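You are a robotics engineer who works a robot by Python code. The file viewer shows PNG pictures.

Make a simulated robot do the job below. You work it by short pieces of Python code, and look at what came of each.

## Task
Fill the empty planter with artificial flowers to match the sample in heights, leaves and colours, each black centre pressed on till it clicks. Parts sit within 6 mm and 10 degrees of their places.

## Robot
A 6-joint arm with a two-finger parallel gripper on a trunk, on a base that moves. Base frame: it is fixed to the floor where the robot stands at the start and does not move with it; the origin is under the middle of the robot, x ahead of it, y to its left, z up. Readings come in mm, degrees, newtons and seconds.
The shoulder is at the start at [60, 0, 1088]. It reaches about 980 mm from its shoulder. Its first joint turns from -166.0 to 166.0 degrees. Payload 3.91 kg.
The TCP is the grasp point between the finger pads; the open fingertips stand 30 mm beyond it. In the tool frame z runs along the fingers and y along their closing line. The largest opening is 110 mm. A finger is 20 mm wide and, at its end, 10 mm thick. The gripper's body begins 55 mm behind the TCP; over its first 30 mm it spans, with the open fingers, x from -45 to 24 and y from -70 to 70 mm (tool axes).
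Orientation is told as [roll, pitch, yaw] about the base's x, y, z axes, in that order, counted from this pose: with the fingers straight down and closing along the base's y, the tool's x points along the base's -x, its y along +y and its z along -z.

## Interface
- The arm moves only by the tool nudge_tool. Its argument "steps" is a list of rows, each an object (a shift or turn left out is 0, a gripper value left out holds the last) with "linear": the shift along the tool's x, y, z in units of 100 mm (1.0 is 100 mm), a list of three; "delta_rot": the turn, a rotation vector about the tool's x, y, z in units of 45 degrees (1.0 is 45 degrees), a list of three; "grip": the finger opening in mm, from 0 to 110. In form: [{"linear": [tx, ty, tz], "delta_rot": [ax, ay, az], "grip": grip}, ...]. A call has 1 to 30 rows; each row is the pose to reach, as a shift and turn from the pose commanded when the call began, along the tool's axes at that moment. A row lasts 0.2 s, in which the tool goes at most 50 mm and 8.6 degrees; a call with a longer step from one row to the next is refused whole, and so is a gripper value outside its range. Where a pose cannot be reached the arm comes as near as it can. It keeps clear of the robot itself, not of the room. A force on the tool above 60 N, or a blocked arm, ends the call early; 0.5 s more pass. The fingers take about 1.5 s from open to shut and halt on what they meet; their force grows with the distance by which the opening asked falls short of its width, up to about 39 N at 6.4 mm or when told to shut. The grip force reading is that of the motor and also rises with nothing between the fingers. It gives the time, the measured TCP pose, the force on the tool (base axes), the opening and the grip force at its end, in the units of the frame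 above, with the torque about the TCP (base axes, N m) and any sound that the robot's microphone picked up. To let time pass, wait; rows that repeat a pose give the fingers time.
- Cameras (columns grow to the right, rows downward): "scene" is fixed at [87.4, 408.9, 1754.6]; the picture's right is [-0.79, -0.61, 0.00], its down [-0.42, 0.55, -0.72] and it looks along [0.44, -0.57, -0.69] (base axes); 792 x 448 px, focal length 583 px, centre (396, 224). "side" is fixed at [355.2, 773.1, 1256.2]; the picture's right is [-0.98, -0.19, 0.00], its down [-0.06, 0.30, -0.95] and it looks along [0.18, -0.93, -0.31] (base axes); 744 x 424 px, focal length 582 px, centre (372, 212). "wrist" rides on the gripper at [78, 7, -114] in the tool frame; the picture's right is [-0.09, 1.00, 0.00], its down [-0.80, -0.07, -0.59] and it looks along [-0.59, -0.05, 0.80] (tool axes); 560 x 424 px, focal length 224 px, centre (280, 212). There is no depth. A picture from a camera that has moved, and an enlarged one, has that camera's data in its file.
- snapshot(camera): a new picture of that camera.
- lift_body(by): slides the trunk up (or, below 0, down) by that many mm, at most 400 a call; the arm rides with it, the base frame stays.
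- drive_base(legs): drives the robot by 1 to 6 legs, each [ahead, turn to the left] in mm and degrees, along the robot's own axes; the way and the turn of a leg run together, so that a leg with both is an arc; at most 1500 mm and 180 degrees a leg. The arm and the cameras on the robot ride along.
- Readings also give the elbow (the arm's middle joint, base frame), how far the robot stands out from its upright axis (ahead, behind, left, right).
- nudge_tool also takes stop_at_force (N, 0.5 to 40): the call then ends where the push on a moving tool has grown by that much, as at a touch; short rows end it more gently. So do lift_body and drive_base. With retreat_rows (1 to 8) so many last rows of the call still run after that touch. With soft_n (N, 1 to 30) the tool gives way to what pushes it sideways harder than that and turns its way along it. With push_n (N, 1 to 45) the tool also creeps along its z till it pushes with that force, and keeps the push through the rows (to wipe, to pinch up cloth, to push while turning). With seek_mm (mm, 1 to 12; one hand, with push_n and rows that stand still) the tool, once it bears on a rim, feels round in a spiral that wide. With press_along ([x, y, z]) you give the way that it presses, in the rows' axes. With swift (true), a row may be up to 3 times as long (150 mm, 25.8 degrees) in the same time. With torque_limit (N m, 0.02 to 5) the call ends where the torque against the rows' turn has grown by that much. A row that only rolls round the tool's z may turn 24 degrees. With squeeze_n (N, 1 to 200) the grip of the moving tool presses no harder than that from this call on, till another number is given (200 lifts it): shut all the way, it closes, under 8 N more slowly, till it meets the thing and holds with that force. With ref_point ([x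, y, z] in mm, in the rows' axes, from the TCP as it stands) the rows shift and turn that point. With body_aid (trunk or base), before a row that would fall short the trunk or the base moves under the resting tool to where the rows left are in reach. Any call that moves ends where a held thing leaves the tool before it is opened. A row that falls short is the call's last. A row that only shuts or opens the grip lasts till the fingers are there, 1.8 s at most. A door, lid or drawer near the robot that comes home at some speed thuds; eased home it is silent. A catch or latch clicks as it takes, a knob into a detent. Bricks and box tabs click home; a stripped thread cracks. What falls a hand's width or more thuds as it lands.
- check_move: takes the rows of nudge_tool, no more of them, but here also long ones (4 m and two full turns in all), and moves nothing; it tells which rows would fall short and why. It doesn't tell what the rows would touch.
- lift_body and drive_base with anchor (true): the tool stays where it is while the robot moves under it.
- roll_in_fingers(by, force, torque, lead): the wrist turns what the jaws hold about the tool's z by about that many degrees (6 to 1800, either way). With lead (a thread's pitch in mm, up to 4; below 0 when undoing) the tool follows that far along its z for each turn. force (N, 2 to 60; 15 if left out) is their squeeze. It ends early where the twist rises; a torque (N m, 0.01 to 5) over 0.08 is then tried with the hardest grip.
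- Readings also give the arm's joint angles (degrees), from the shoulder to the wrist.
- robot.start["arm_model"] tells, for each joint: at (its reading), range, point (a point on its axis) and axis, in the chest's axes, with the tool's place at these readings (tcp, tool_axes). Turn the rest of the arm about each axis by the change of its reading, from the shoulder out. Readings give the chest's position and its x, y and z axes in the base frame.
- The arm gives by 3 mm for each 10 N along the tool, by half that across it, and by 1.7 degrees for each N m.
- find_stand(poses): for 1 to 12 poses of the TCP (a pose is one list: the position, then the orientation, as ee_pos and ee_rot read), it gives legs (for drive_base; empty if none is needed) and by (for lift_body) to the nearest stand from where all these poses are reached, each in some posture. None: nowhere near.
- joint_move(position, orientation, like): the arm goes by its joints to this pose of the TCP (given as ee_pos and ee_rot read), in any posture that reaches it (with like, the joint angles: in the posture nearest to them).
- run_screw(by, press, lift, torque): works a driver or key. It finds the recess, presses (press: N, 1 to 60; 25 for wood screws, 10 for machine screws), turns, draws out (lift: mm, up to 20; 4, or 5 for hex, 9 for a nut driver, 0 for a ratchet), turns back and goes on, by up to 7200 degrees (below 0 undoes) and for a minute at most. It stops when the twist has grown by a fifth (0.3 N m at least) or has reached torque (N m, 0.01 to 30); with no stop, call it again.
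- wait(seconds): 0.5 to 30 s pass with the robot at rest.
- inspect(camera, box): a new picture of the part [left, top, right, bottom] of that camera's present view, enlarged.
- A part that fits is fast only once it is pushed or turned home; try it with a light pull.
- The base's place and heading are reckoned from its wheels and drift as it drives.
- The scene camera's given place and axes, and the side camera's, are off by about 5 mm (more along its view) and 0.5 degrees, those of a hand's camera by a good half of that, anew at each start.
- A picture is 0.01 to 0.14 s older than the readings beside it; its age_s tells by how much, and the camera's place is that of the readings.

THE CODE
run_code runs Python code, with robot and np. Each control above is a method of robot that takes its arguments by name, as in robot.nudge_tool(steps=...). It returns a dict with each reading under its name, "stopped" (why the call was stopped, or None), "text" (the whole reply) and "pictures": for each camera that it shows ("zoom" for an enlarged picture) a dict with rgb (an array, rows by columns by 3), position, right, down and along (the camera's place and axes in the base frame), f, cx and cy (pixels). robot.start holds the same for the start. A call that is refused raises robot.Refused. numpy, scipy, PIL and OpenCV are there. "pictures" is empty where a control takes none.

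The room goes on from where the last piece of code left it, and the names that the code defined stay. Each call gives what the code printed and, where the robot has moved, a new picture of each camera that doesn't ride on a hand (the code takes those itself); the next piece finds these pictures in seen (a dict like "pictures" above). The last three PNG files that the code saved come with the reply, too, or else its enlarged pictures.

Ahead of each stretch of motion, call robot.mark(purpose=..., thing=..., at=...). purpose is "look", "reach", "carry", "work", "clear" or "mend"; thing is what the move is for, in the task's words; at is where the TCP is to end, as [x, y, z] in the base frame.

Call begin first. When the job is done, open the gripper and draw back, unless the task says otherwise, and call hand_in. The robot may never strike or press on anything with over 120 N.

Request:
begin()

```text
The code runs in /workdir/runs/start0.
clock: 0.0
ee_pos: [-45.5, -425.8, 1119.9]
ee_rot: [-0.1, 0.0, 0.0]
force: [-0.7, 0.8, -0.5]
torque: [0.03, 0.04, -0.02]
opening: 110.4
grip_force: 0.0
joint angles: [104.0, 9.0, 0.0, 111.0, 0.0, 60.1, -104.0]
elbow: [35.8, -98.5, 1477.0]
trunk travel left (down, up): [-513.0, 97.0]
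robot x, y, heading: [2.0, 0.5, -0.2]
stands out: [260.0, 260.0, 263.0, 496.0]
chest position: [-0.1, 0.7, 1087.7]
chest axes: [[1.0, 0.0001, 0.0001], [-0.0001, 1.0, 0.0], [-0.0001, 0.0, 1.0]]
at 0 s; pictures: scene, side
```

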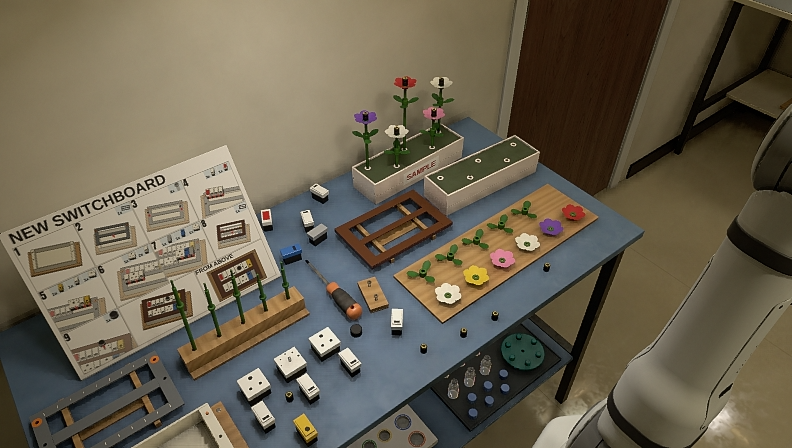

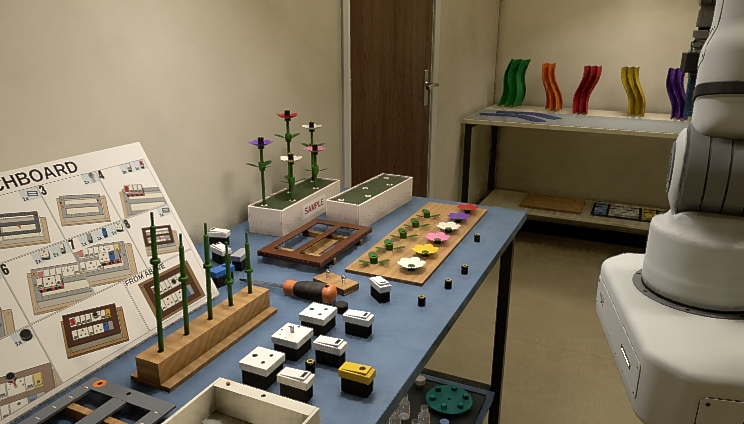

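```python
import numpy as np, cv2, json
from PIL import Image
print(robot.start.keys())
for k,v in robot.start.items():
    if k not in('pictures','text'): print(k,v)
for k,p in robot.start['pictures'].items():
    print(k,{a:(b if a!='rgb' else b.shape) for a,b in p.items()})
z1=robot.inspect(camera='scene',box=[340,60,480,210])
z2=robot.inspect(camera='side',box=[235,100,355,240])
z3=robot.inspect(camera='scene',box=[390,120,610,330])
for z in (z1,z2,z3):
    print({a:(b if a!='rgb' else b.shape) for a,b in z['pictures']['zoom'].items()})
```

```text
dict_keys(['stopped', 'text', 'clock', 'ee_pos', 'ee_rot', 'force', 'torque', 'opening', 'grip_force', 'joint angles', 'elbow', 'trunk travel left (down, up)', 'robot x, y, heading', 'stands out', 'chest position', 'chest axes', 'pictures', 'arm_model'])
stopped None
clock 0.0
ee_pos [-45.5, -425.8, 1119.9]
ee_rot [-0.1, 0.0, 0.0]
force [-0.7, 0.8, -0.5]
torque [0.03, 0.04, -0.02]
opening 110.4
grip_force 0.0
joint angles [104.0, 9.0, 0.0, 111.0, 0.0, 60.1, -104.0]
elbow [35.8, -98.5, 1477.0]
trunk travel left (down, up) [-513.0, 97.0]
robot x, y, heading [2.0, 0.5, -0.2]
stands out [260.0, 260.0, 263.0, 496.0]
chest position [-0.1, 0.7, 1087.7]
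chest axes [[1.0, 0.0001, 0.0001], [-0.0001, 1.0, 0.0], [-0.0001, 0.0, 1.0]]
arm_model {'at': [104.01, 8.96, 0.0, 110.99, -0.01, 60.06, -104.01], 'range': [[-164.0, 164.0], [-84.0, 118.0], [0.0, 0.0], [2.0, 147.0], [-164.0, 164.0], [-115.0, 115.0], [-172.0, 172.0]], 'point': [[60.1, 0.0, -159.9], [60.1, 0.0, 0.1], [55.6, -18.1, 118.7], [36.0, -96.6, 389.4], [6.6, -214.5, 363.0], [-46.2, -426.0, 237.4], [-46.2, -426.0, 167.4]], 'axis': [[-0.0001, 0.0, -1.0], [0.9703, -0.2421, -0.0001], [0.0, 0.0, 0.0], [0.9703, -0.2421, -0.0001], [-0.2098, -0.8407, -0.4993], [0.9703, -0.242, -0.0002], [-0.0001, 0.0001, -1.0]], 'slides': [False, False, False, False, False, False, False], 'tcp': [-46.2, -426.0, 32.4], 'tool_axes': [[-1.0, 0.0, 0.0001], [0.0, 1.0, 0.0001], [-0.0001, 0.0001, -1.0]]}
scene {'position': array([  87.4,  408.9, 1754.6]), 'right': array([-0.7928, -0.6095,  0.    ]), 'down': array([-0.42  ,  0.5462, -0.7248]), 'along': array([ 0.4418, -0.5746, -0.689 ]), 'f': 583.4, 'cx': 396.0, 'cy': 224.0, 'age_s': 0.037, 'rgb': (448, 792, 3)}
wrist {'position': array([-124. , -419.4, 1233.4]), 'right': array([ 8.990e-02,  9.959e-01, -2.000e-04]), 'down': array([ 0.8007, -0.0722,  0.5947]), 'along': array([ 0.5923, -0.0536, -0.8039]), 'f': 224.5, 'cx': 280.0, 'cy': 212.0, 'age_s': 0.02, 'rgb': (424, 560, 3)}
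side {'position': array([ 355.2,  773.1, 1256.2]), 'right': array([-0.9818, -0.1902,  0.    ]), 'down': array([-0.0581,  0.3001, -0.9521]), 'along': array([ 0.1811, -0.9348, -0.3056]), 'f': 582.5, 'cx': 372.0, 'cy': 212.0, 'age_s': 0.015, 'rgb': (424, 744, 3)}
{'position': array([  87.4,  408.9, 1754.6]), 'right': array([-0.7928, -0.6095,  0.    ]), 'down': array([-0.42  ,  0.5462, -0.7248]), 'along': array([ 0.4418, -0.5746, -0.689 ]), 'f': 1742.4, 'cx': 354.2, 'cy': 489.8, 'age_s': 0.037, 'rgb': (448, 792, 3)}
{'position': array([ 355.2,  773.1, 1256.2]), 'right': array([-0.9818, -0.1902,  0.    ]), 'down': array([-0.0581,  0.3001, -0.9521]), 'along': array([ 0.1811, -0.9348, -0.3056]), 'f': 1764.0, 'cx': 605.2, 'cy': 339.2, 'age_s': 0.015, 'rgb': (424, 744, 3)}
{'position': array([  87.4,  408.9, 1754.6]), 'right': array([-0.7928, -0.6095,  0.    ]), 'down': array([-0.42  ,  0.5462, -0.7248]), 'along': array([ 0.4418, -0.5746, -0.689 ]), 'f': 1244.5, 'cx': 174.1, 'cy': 221.9, 'age_s': 0.037, 'rgb': (448, 792, 3)}
at 0 s; pictures: 002_zoom.png, 003_zoom.png, 004_zoom.png
```

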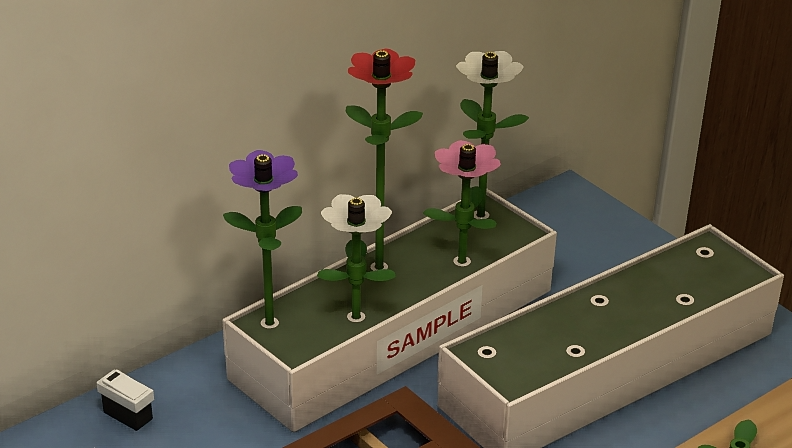

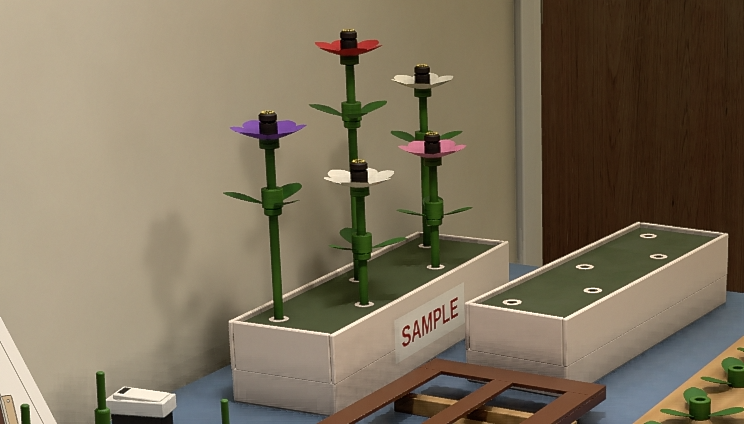

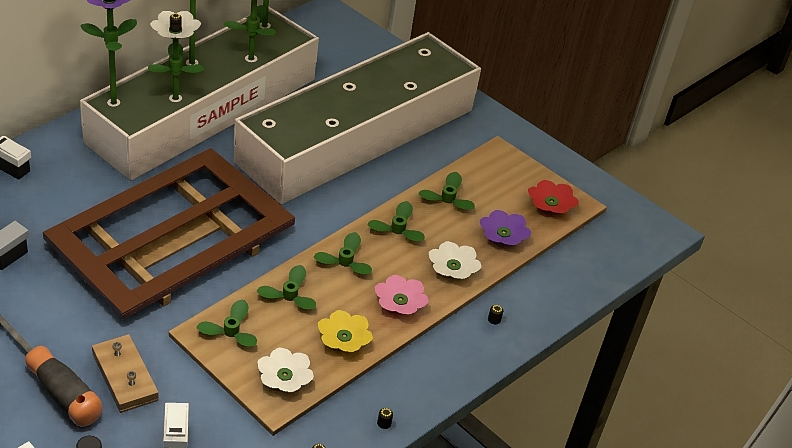

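```python
Z={}
def zoom(name,cam,box):
    p=robot.inspect(camera=cam,box=box)['pictures']['zoom']; Z[name]=p; return p
zoom('rack_sc','scene',[150,255,330,385]);zoom('rack_si','side',[120,200,290,400]);zoom('ctr_sc','scene',[270,250,570,420])
```

```text
at 0 s; pictures: 005_zoom.png, 006_zoom.png, 007_zoom.png
```

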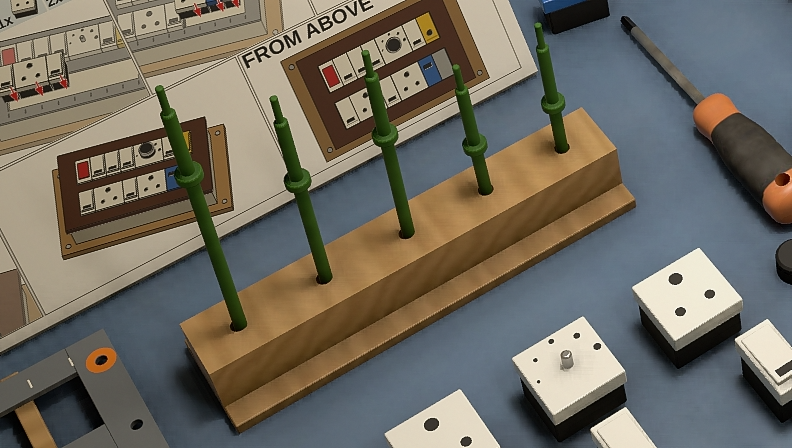

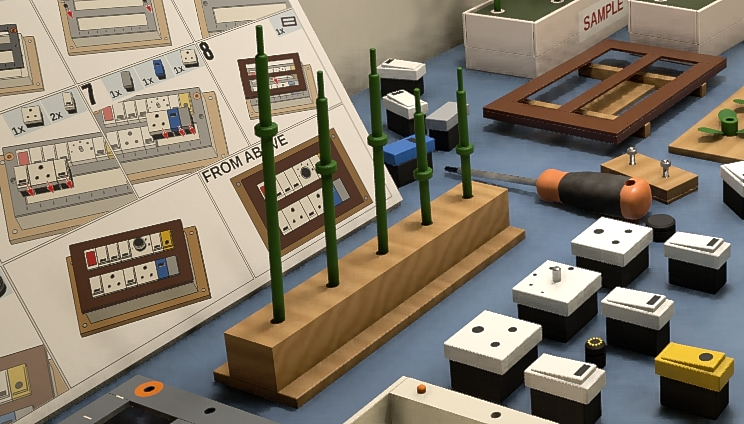

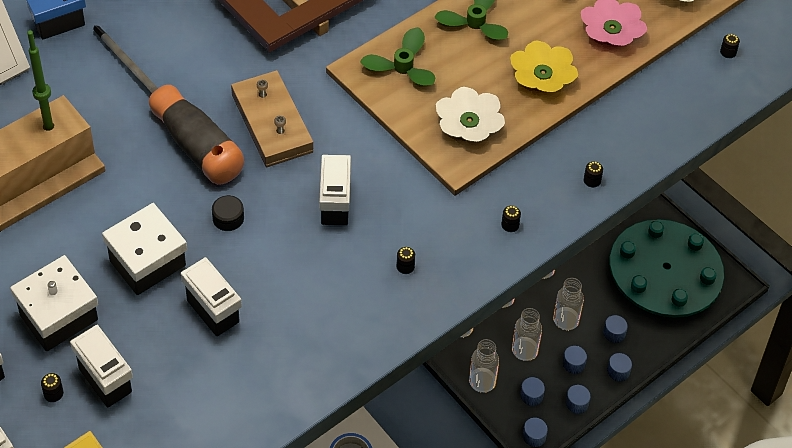

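```python
zoom('s1','side',[240,130,310,200]);zoom('s2','side',[265,100,335,170]);zoom('s3','side',[265,145,335,215])
```

```text
at 0 s; pictures: 008_zoom.png, 009_zoom.png, 010_zoom.png
```

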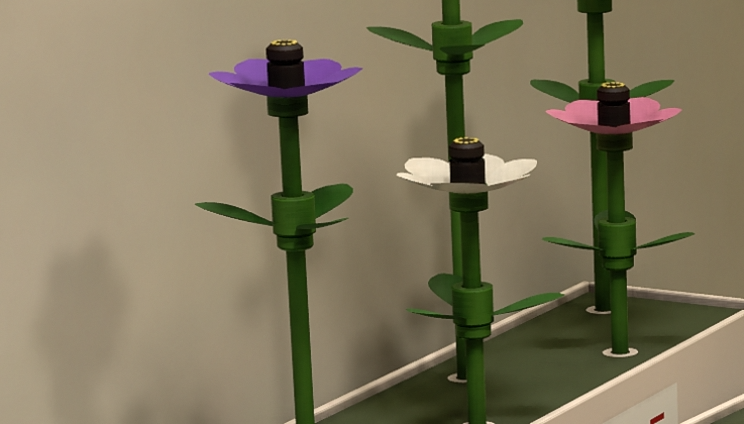

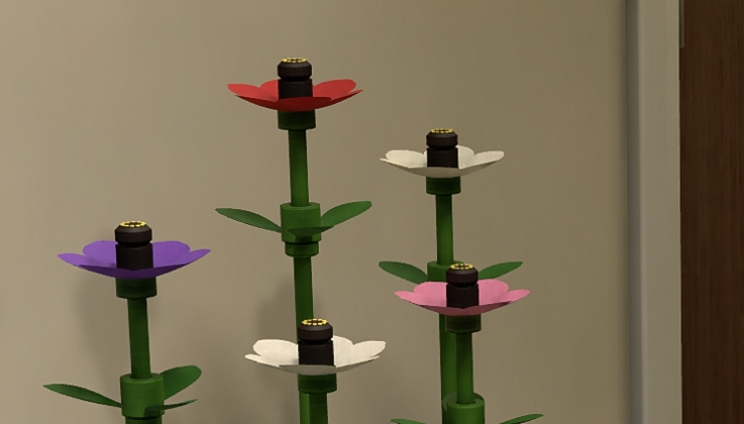

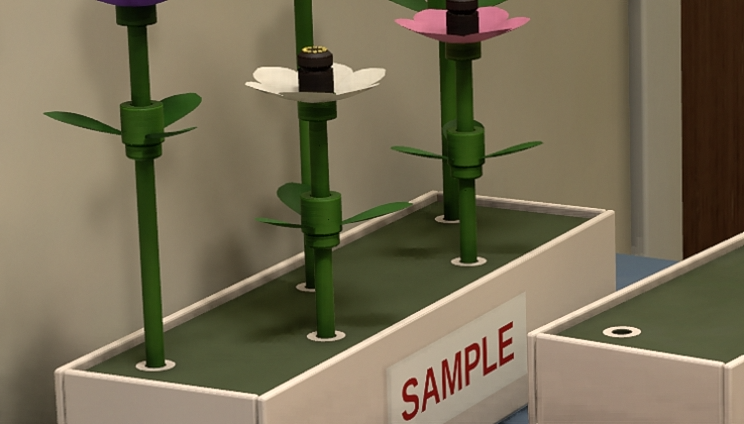

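```python
zoom('s4','scene',[340,100,420,175]);zoom('s5','scene',[385,70,465,145]);zoom('s6','side',[340,195,500,290])
```

```text
at 0 s; pictures: 011_zoom.png, 012_zoom.png, 013_zoom.png
```

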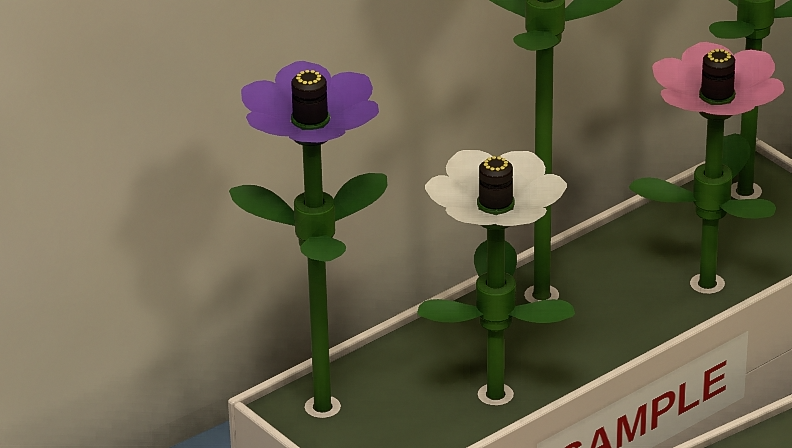

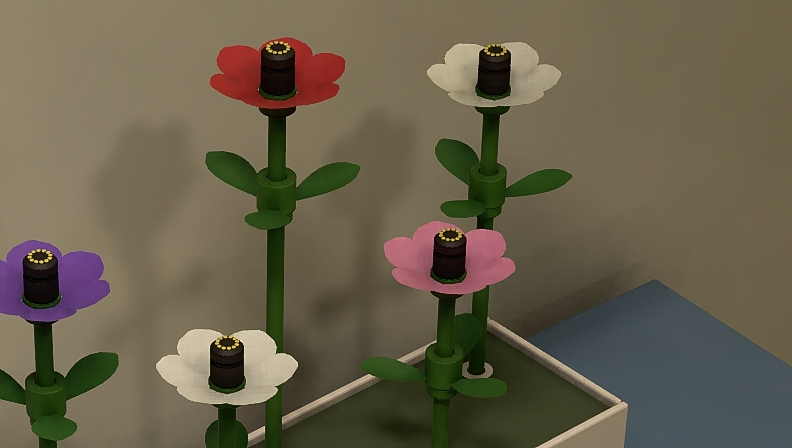

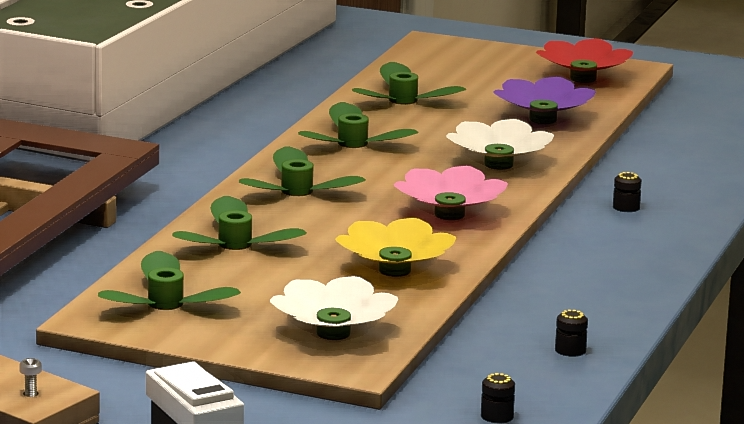

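```python
def ray(p,u,v):
    d=p['along']+p['right']*(u-p['cx'])/p['f']+p['down']*(v-p['cy'])/p['f']
    return np.array(p['position'],float),d/np.linalg.norm(d)
def proj(p,X):
    d=np.array(X,float)-p['position']; z=d@p['along']
    return np.stack([p['cx']+p['f']*(d@p['right'])/z,p['cy']+p['f']*(d@p['down'])/z],-1)
def tri(*obs):
    A=np.zeros((3,3));b=np.zeros(3);rs=[]
    for p,u,v in obs:
        o,d=ray(p,u,v);M=np.eye(3)-np.outer(d,d);A+=M;b+=M@o;rs.append((o,M))
    X=np.linalg.solve(A,b)
    return X,[round(float(np.linalg.norm(M@(X-o))),1) for o,M in rs]
def onz(p,u,v,z):
    o,d=ray(p,u,v);return o+d*(z-o[2])/d[2]
def save(p,name,scale=1,crop=None):
    im=p['rgb'] if isinstance(p,dict) else p
    if crop: im=im[crop[1]:crop[3],crop[0]:crop[2]]
    if scale!=1: im=cv2.resize(im,None,fx=scale,fy=scale,interpolation=cv2.INTER_CUBIC)
    Image.fromarray(im).save(name)
np.set_printoptions(precision=1,suppress=True)
save(robot.start['pictures']['wrist'],'w0.png',2)
zoom('e_sc','scene',[420,125,552,200]);zoom('e_si','side',[310,160,434,231])
save(Z['e_sc'],'a.png',1.5);save(Z['e_si'],'b.png',1.5)
```

```text
at 0 s; pictures: w0.png, a.png, b.png
```

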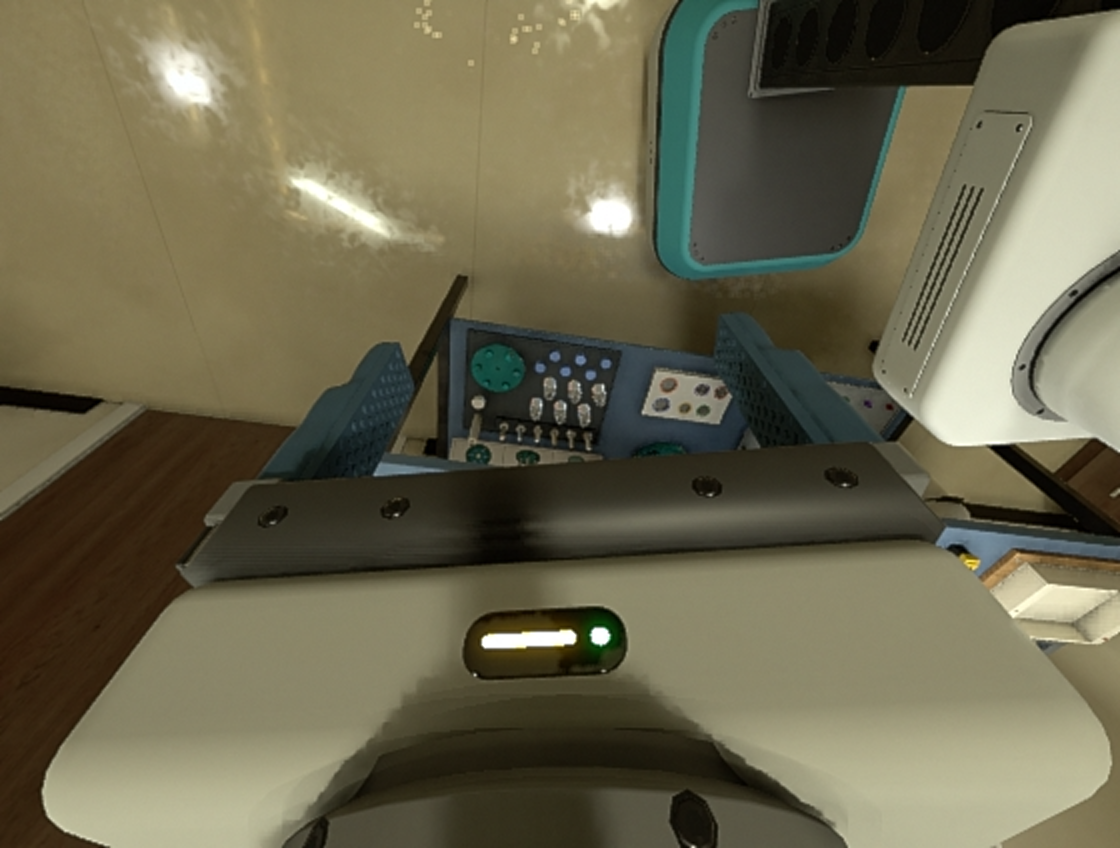

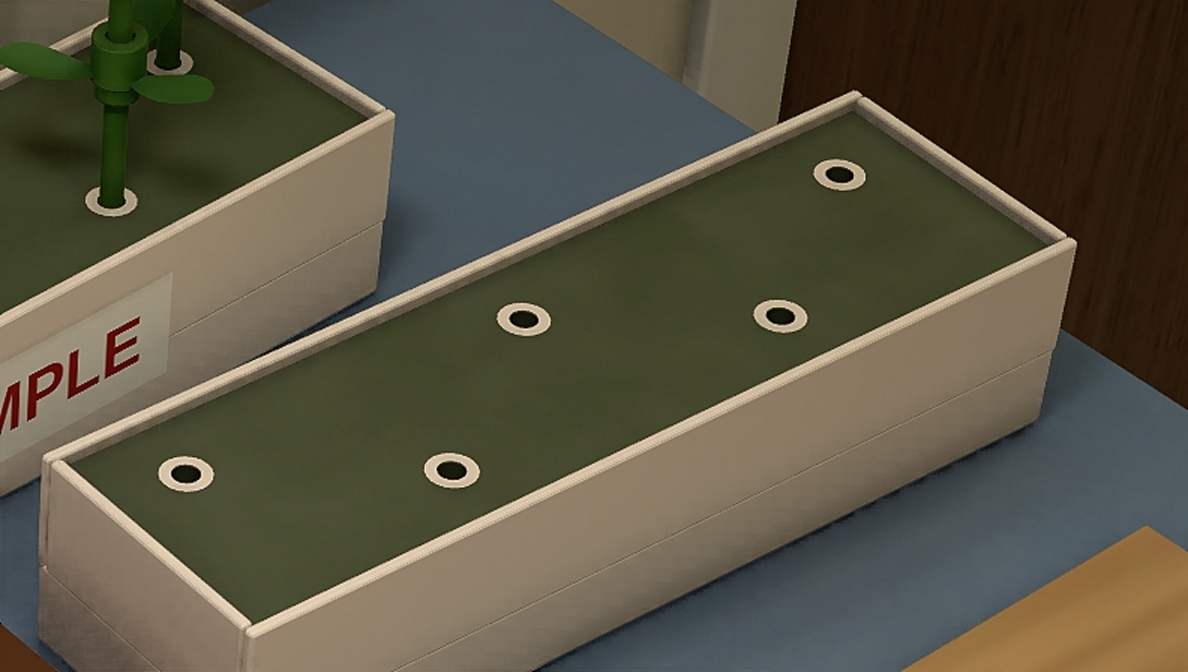

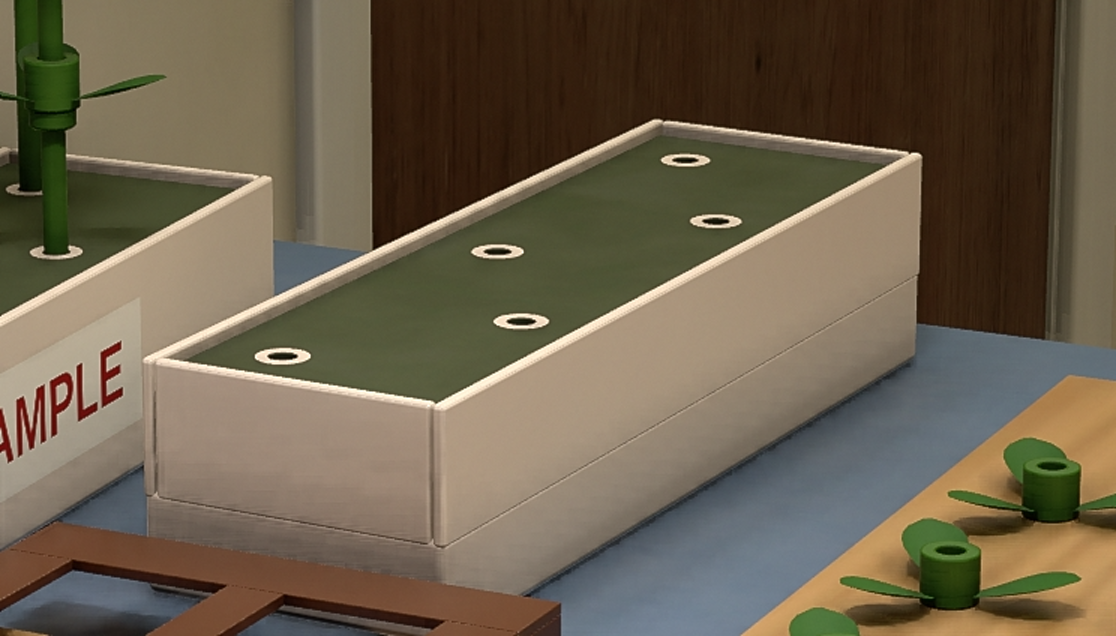

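```python
hs=[(186,474),(452,470.5),(524,319.5),(780,316),(840,175)]
hi=[(283,356.5),(521,321.5),(497.5,252),(715.5,221.5),(685.5,160.5)]
H=[]
for a,b in zip(hs,hi):
    X,e=tri((Z['e_sc'],a[0]/1.5,a[1]/1.5),(Z['e_si'],b[0]/1.5,b[1]/1.5));H.append(X);print('hole',X,e)
# rack
tsc=[(159,88),(274,98),(366,52),(457,66),(538,24)];tsi=[(259,26),(320,72),(373,48),(417,89),(460,67)]
bsc=[(238,326),(324,279),(406,234),(485,190),(561,149)];bsi=[(278,320),(333,285),(382,252),(426,223),(467,196)]
csc=[(188,176),(297,181),(385,134),(474,146),(552,103)];csi=[(266,129),(326,168),(377,138),(422,174),(464,150)]
for nm,A,B in(('top',tsc,tsi),('collar',csc,csi),('base',bsc,bsi)):
    for a,b in zip(A,B): print(nm,*tri((Z['rack_sc'],*a),(Z['rack_si'],*b)))
# sample
p1=z1['pictures']['zoom'];p2=z2['pictures']['zoom'];p3=z3['pictures']['zoom']
for nm,a,b in [('purple',(263,159),(268,113)),('whiteF',(357,201),(359,162)),('red',(382,54),(348,32)),('pink',(468,147),(432,134)),('whiteB',(490,55),(422,67))]:
    print(nm,*tri((p1,*a),(p2,*b)))
for nm,a,b in [('purple',(270,323),(279,319)),('whiteF',(356,317),(364,304)),('red',(379,267),(357,280)),('pink',(462,261),(436,267)),('whiteB',(482,215),(427,246))]:
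    print(nm,'base',*tri((p1,*a),(p2,*b)))
for a,b in zip([(232,320),(291,286),(347,253),(399,220),(449,190)],[(166,274),(235,216),(297,165),(353,118),(404,76)]): print('leaf',*tri((p3,*a),(Z['s6'],*b)))
for a,b in zip([(285,373),(345,335),(401,298),(454,264),(504,232),(552,201)],[(334,315),(396,253),(451,198),(499,149),(544,104),(584,64)]): print('petal',*tri((p3,*a),(Z['s6'],*b)))
for a,b in zip([(730,39),(594,168),(512,212)],[(628,176),(573,314),(498,378)]): print('ctr',*tri((Z['ctr_sc'],*a),(Z['s6'],*b)))
print('ctr',*tri((Z['ctr_sc'],51,381),(Z['rack_si'],595,342)))
print('ctr',*tri((Z['ctr_sc'],406,253),(robot.start['pictures']['side'],422,296)))
```

```text
hole [ 683.4 -542.1  851.4] [2.7, 2.7]
hole [ 626.8 -588.1  851.1] [2.9, 2.9]
hole [ 647.7 -659.   850.6] [3.2, 3.2]
hole [ 591.  -704.9  850.5] [3.3, 3.3]
hole [ 611.8 -776.   850. ] [3.7, 3.7]
top [ 763.1  135.  1029.5] [0.7, 0.7]
top [754.7  86.4 983.4] [0.7, 0.7]
top [741.5  37.9 984.3] [1.0, 1.0]
top [733.8  -7.6 938.1] [1.0, 1.0]
top [720.6 -55.6 939.1] [1.0, 1.0]
collar [765.3 137.2 963.5] [0.8, 0.8]
collar [757.   88.1 916.5] [0.5, 0.5]
collar [743.9  39.3 918.4] [1.1, 1.1]
collar [734.6  -6.4 871.2] [1.2, 1.2]
collar [722.5 -55.9 870.5] [0.8, 0.8]
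base [771.9 139.9 831.2] [0.6, 0.6]
base [759.5  90.9 830.6] [0.6, 0.6]
base [746.6  42.6 831.3] [1.0, 1.0]
base [734.8  -6.6 830.8] [1.1, 1.1]
base [721.5 -54.6 831.6] [1.4, 1.4]
purple [ 848.7 -462.  1012.8] [2.8, 2.8]
whiteF [ 797.6 -515.1  966.6] [2.7, 2.7]
red [ 825.5 -583.5 1057. ] [2.9, 2.9]
pink [ 773.2 -634.2  966.3] [3.0, 3.0]
whiteB [ 800.9 -702.9 1011. ] [3.0, 3.0]
purple base [ 849.9 -463.3  851.2] [3.1, 3.1]
whiteF base [ 797.5 -513.4  851.6] [3.1, 3.1]
red base [ 826.5 -583.4  850.1] [3.7, 3.7]
pink base [ 773.  -633.7  850.8] [3.1, 3.1]
whiteB base [ 801.2 -704.6  849.2] [4.0, 4.0]
leaf [ 558.4 -299.2  811.4] [0.9, 0.9]
leaf [ 538.4 -375.6  811.7] [2.0, 2.0]
leaf [ 518.9 -453.9  811. ] [2.7, 2.7]
leaf [ 500.2 -532.4  811.3] [2.4, 2.4]
leaf [ 480.7 -610.2  811.3] [2.7, 2.7]
petal [ 479.1 -277.8  806.7] [1.0, 1.0]
petal [ 459.4 -356.3  806.4] [1.6, 1.6]
petal [ 440.5 -435.7  806. ] [1.7, 1.7]
petal [ 421.6 -514.6  805.3] [2.4, 2.4]
petal [ 401.9 -591.7  805.8] [2.8, 2.8]
petal [ 382.8 -671.8  804.9] [3.2, 3.2]
ctr [ 355.2 -480.7  807.3] [1.9, 1.9]
ctr [ 375.5 -293.8  808.6] [1.5, 1.5]
ctr [ 403.2 -220.8  808.2] [1.4, 1.4]
ctr [575.4  90.3 808.1] [0.2, 0.2]
ctr [ 443.7 -141.5  809.7] [0.7, 0.7]
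at 0 s; pictures: none, as the robot has not moved
```

```python
SC=robot.start['pictures']['scene'];SI=robot.start['pictures']['side']
print('corner',*tri((p3,703,238),(SI,528,212)))
zt=787
for uv in [(643,235),(500,332),(340,447),(470,117)]: print(onz(SC,*uv,zt))
for uv in [(528,212),(460,312),(385,420)]: print(onz(SI,*uv,zt))
zoom('pt1','side',[390,245,435,275]);zoom('lf1','side',[355,245,400,275]);zoom('pt2','scene',[405,250,495,312])
```

```text
corner [ 227.5 -738.   786.7] [2.4, 2.4]
[ 222.7 -723.5  787. ]
[ 349.2 -275.4  787. ]
[445.3 101.1 787. ]
[ 815.2 -899.8  787. ]
[ 229.6 -740.3  787. ]
[ 378.  -139.2  787. ]
[455.8 168.5 787. ]
at 0 s; pictures: 016_zoom.png, 017_zoom.png, 018_zoom.png
```

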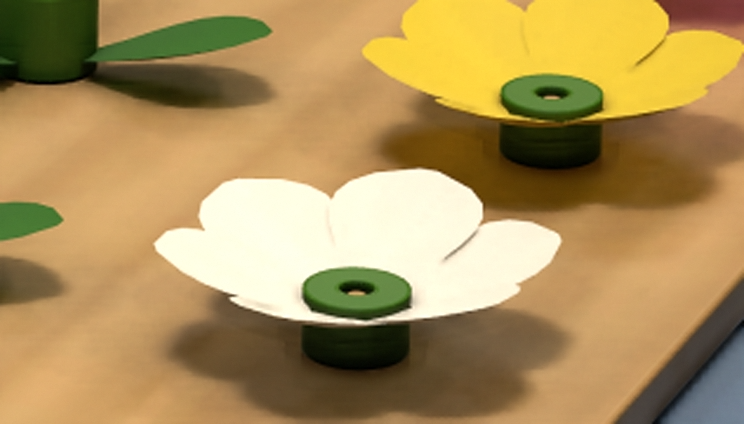

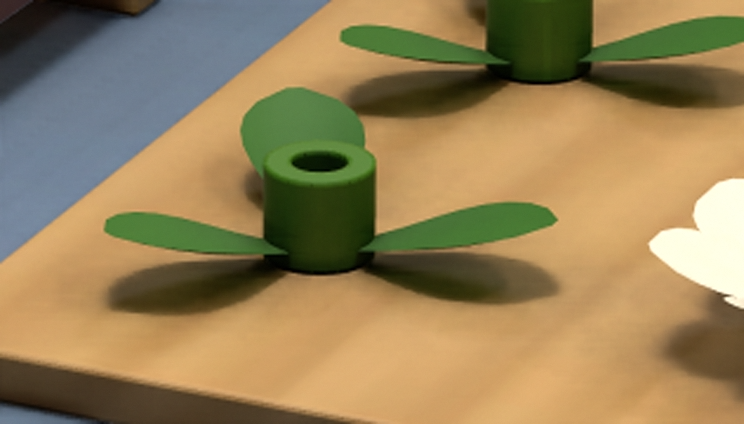

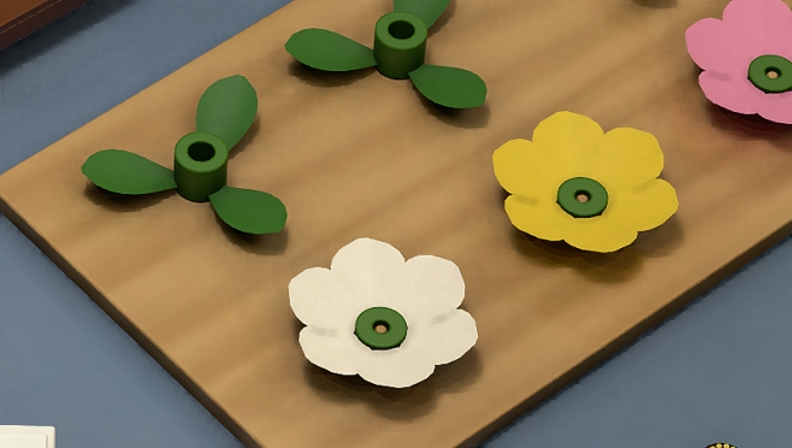

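```python
W0=robot.start['pictures']['wrist']
print('chest front-left top',tri((SI,598,270),(SC,545,418)))
print('lower tray', tri((SC,523,350),(SI,448,399)), tri((SC,523,350),(W0,249,184)))
for uv in [(655/2,245/2),(690/2,277/2),(850/2,262/2),(690/2,250/2)]:
    print([onz(W0,*uv,z) for z in (100,200,300)])
for uv in [(450/2,320/2),(715/2,358/2)]:
    print([onz(W0,*uv,z) for z in (300,350,400)])
for uv in [(940/2,443/2),(876/2,372/2),(995/2,35/2)]:
    print([onz(W0,*uv,z) for z in (750,800,850,900)])
poses=[[768,138,1070,0,0,0],[768,138,1000,0,0,0],[612,-776,1070,0,0,0],[612,-776,970,0,0,0],[648,-659,1120,0,0,0],[375,-294,822,0,0,0],[403,-221,822,0,0,0],[383,-672,830,0,0,0]]
r=robot.find_stand(poses=poses);print(r)
zoom('rb','side',[560,150,744,424])
```

```text
chest front-left top (array([176.1, -92. , 903.4]), [2.7, 2.7])
lower tray (array([ 407.8, -637.7,  255.4]), [3.9, 3.9]) (array([ 397.8, -617.6,  280.7]), [1.0, 1.0])
[array([ 194., -217.,  100.]), array([ 166. , -234.9,  200. ]), array([ 137.9, -252.7,  300. ])]
[array([ 280.2, -126.2,  100. ]), array([ 244.6, -152. ,  200. ]), array([ 208.9, -177.9,  300. ])]
[array([278.2, 265.7, 100. ]), array([242.7, 205.2, 200. ]), array([207.2, 144.8, 300. ])]
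[array([ 213.5, -131.5,  100. ]), array([ 183.7, -156.9,  200. ]), array([ 154. , -182.3,  300. ])]
[array([ 257.5, -697.8,  300. ]), array([ 237. , -682.9,  350. ]), array([ 216.6, -668. ,  400. ])]
[array([ 405.5, -104.4,  300. ]), array([ 377.1, -121.3,  350. ]), array([ 348.7, -138.2,  400. ])]
[array([311.8,  68.5, 750. ]), array([266.8,  18.1, 800. ]), array([221.7, -32.4, 850. ]), array([176.6, -82.9, 900. ])]
[array([187.7, -56.3, 750. ]), array([155.4, -93.9, 800. ]), array([ 123.2, -131.4,  850. ]), array([  91., -169.,  900.])]
[array([-129.2,  -62.6,  750. ]), array([-128.7,  -99.5,  800. ]), array([-128.2, -136.4,  850. ]), array([-127.6, -173.3,  900. ])]
{'stopped': None, 'text': 'legs: None\nby: None', 'legs': None, 'by': None, 'pictures': {}}
at 0 s; pictures: scene, side, 020_zoom.png
```

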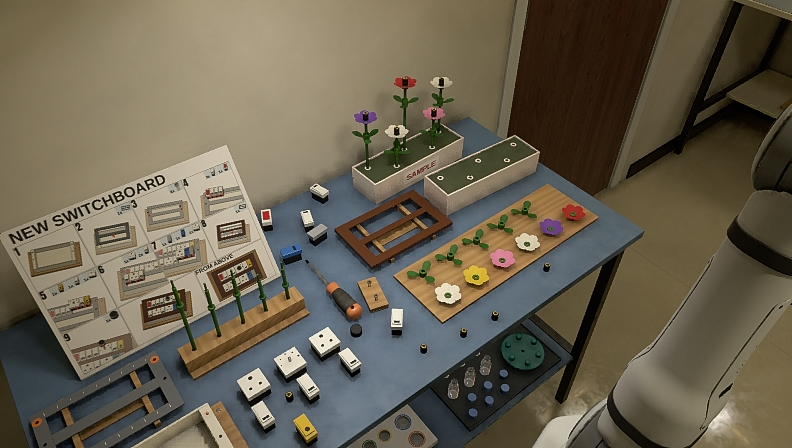

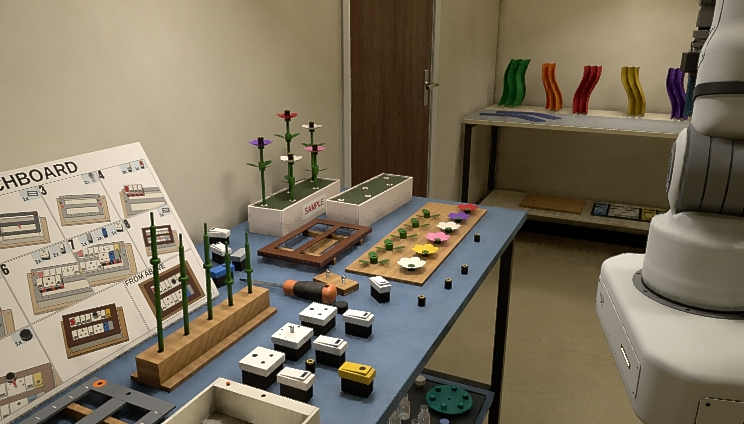

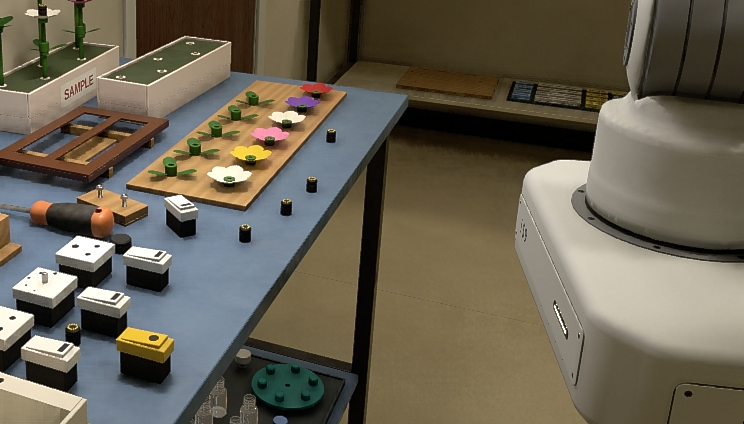

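```python
from scipy.spatial.transform import Rotation as Rot, Slerp
R0=np.diag([-1.,1,-1])
def Rof(rpy): return Rot.from_euler('xyz',rpy,degrees=True).as_matrix()@R0
def rpy_of(R): return Rot.from_matrix(R@R0).as_euler('xyz',degrees=True)
S={'last':robot.start}
def st(r,show=True):
    S['last']=r
    if show: print({k:r.get(k) for k in('stopped','clock','ee_pos','ee_rot','force','torque','opening','grip_force','joint angles')}); 
    for k in r:
        if k not in('stopped','text','clock','ee_pos','ee_rot','force','torque','opening','grip_force','joint angles','elbow','trunk travel left (down, up)','robot x, y, heading','stands out','chest position','chest axes','pictures'): print('  +',k,r[k])
    return r
robot.mark(purpose='reach',thing='short stem',at=[500,40,1190])
st(robot.lift_body(by=90))
r=st(robot.joint_move(position=[500,40,1190],orientation=[0,0,-30]))
print(r['text'])
```

```text
{'stopped': None, 'clock': 1.6, 'ee_pos': [-46.3, -425.9, 1208.4], 'ee_rot': [-0.1, 0.0, 0.0], 'force': [-0.2, -0.5, -0.5], 'torque': [0.0, -0.04, -0.02], 'opening': 110.4, 'grip_force': 0.2, 'joint angles': [104.1, 9.0, 0.0, 111.1, 0.0, 59.9, -104.1]}
{'stopped': None, 'clock': 6.3, 'ee_pos': [499.8, 40.3, 1190.1], 'ee_rot': [-0.1, -0.1, -29.6], 'force': [-0.9, 0.9, 0.5], 'torque': [0.02, 0.01, 0.02], 'opening': 110.4, 'grip_force': 0.2, 'joint angles': [-5.4, 10.6, 0.0, 112.3, -0.3, 57.1, 35.2]}
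clock: 6.3
ee_pos: [499.8, 40.3, 1190.1]
ee_rot: [-0.1, -0.1, -29.6]
force: [-0.9, 0.9, 0.5]
torque: [0.02, 0.01, 0.02]
opening: 110.4
grip_force: 0.2
joint angles: [-5.4, 10.6, 0.0, 112.3, -0.3, 57.1, 35.2]
elbow: [169.2, 11.2, 1564.7]
trunk travel left (down, up): [-603.0, 7.0]
robot x, y, heading: [2.0, 0.5, -0.2]
stands out: [549.0, 260.0, 263.0, 263.0]
chest position: [-0.4, -1.0, 1178.2]
chest axes: [[1.0, 0.0, -0.0001], [0.0, 1.0, -0.0002], [0.0001, 0.0002, 1.0]]
at 6 s; pictures: scene, side
```

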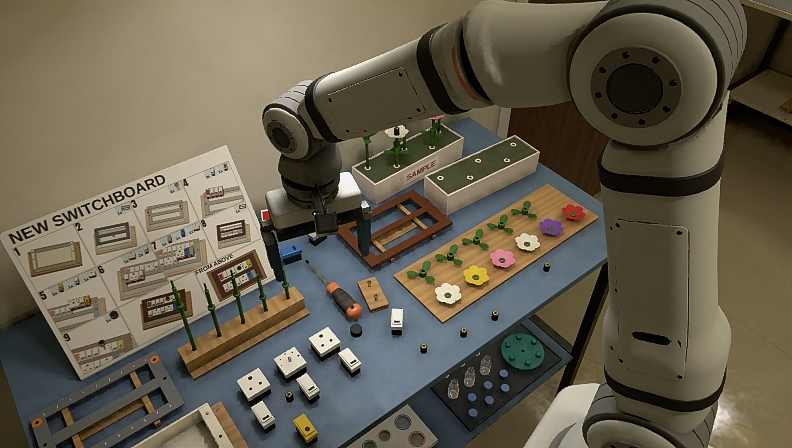

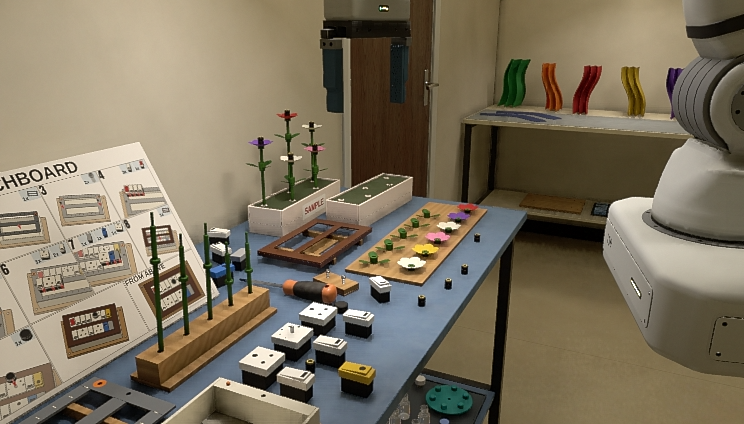

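```python
def wsnap(name):
    r=robot.snapshot(camera='wrist');p=r['pictures']['wrist'];Z[name]=p;p['ee']=(np.array(S['last']['ee_pos']),Rof(S['last']['ee_rot']));return p
r=robot.snapshot(camera='wrist');print(r.keys(),r['text'])
save(wsnap('wA'),'a.png',2)
save(zoom('g1','side',[290,0,450,125]),'b.png');save(zoom('g2','scene',[240,150,410,290]),'c.png')
```

```text
dict_keys(['stopped', 'text', 'taken', 'pictures']) taken
at 6 s; pictures: a.png, b.png, c.png
```

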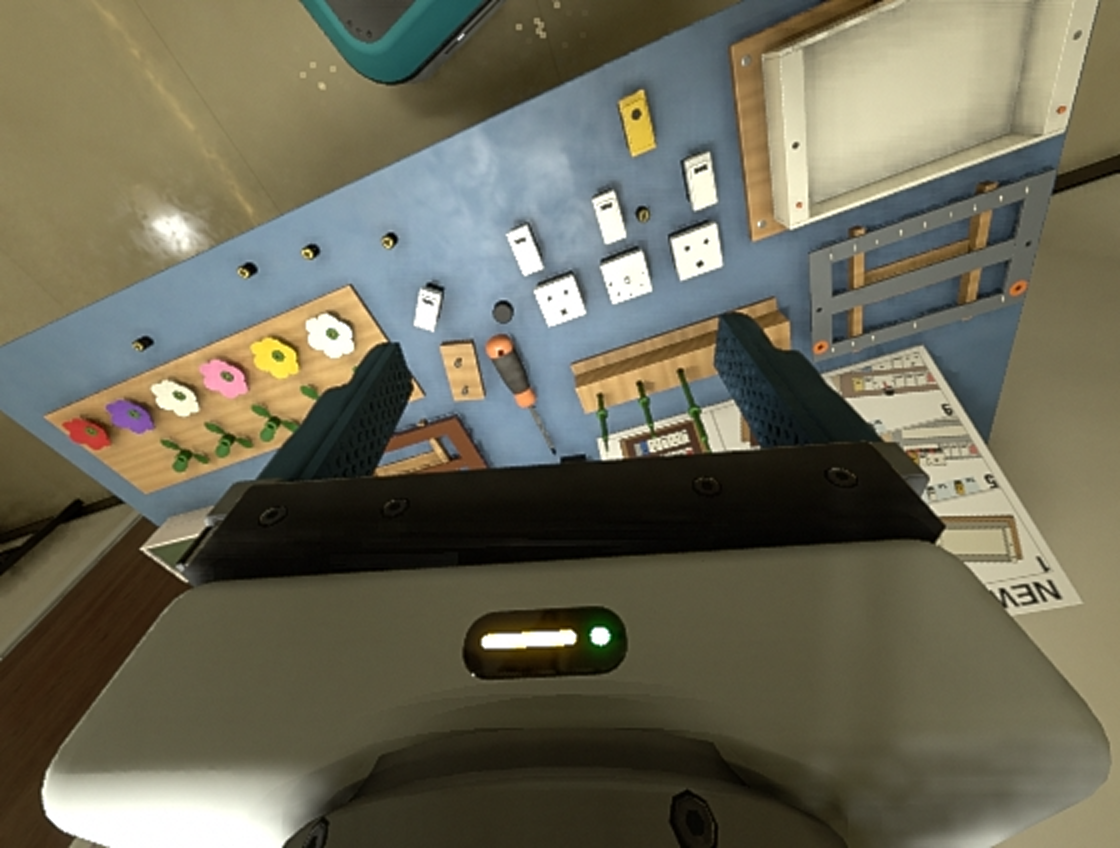

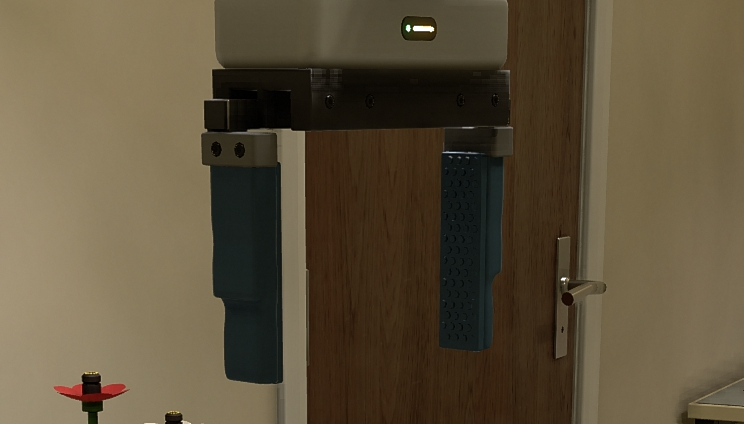

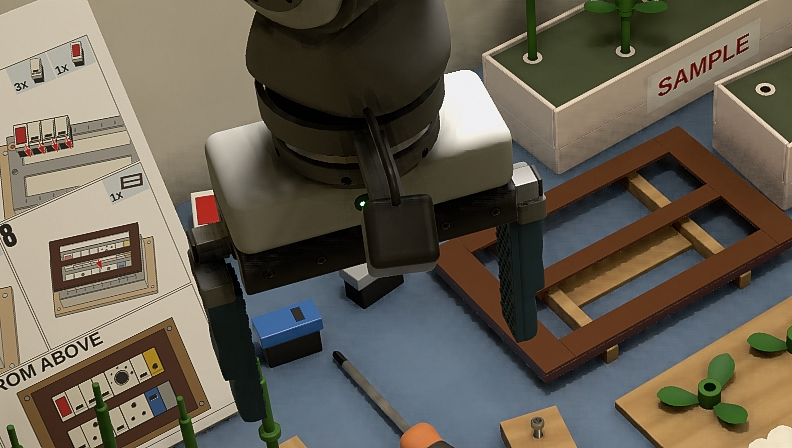

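```python
robot.mark(purpose='reach',thing='short stem',at=[548,-281,1190])
r=st(robot.drive_base(legs=[[0,-88.8],[138,0],[84.4,75]]))
print(r['text'])
save(wsnap('wB'),'a.png',2)
```

```text
{'stopped': None, 'clock': 15.5, 'ee_pos': [527.3, -322.1, 1189.3], 'ee_rot': [-0.2, -0.1, -48.0], 'force': [-1.0, 0.4, 0.1], 'torque': [0.02, -0.01, 0.01], 'opening': 110.4, 'grip_force': 0.0, 'joint angles': [-5.3, 10.6, 0.0, 112.3, -0.2, 57.1, 35.5]}
clock: 15.5
ee_pos: [527.3, -322.1, 1189.3]
ee_rot: [-0.2, -0.1, -48.0]
force: [-1.0, 0.4, 0.1]
torque: [0.02, -0.01, 0.01]
opening: 110.4
grip_force: 0.0
joint angles: [-5.3, 10.6, 0.0, 112.3, -0.2, 57.1, 35.5]
elbow: [203.7, -247.5, 1564.4]
trunk travel left (down, up): [-603.0, 7.0]
robot x, y, heading: [38.8, -206.0, -18.0]
stands out: [549.0, 260.0, 263.0, 263.0]
chest position: [39.7, -206.6, 1177.9]
chest axes: [[0.9513, -0.3082, 0.0], [0.3082, 0.9513, 0.0002], [-0.0001, -0.0001, 1.0]]
at 16 s; pictures: scene, side, a.png
```

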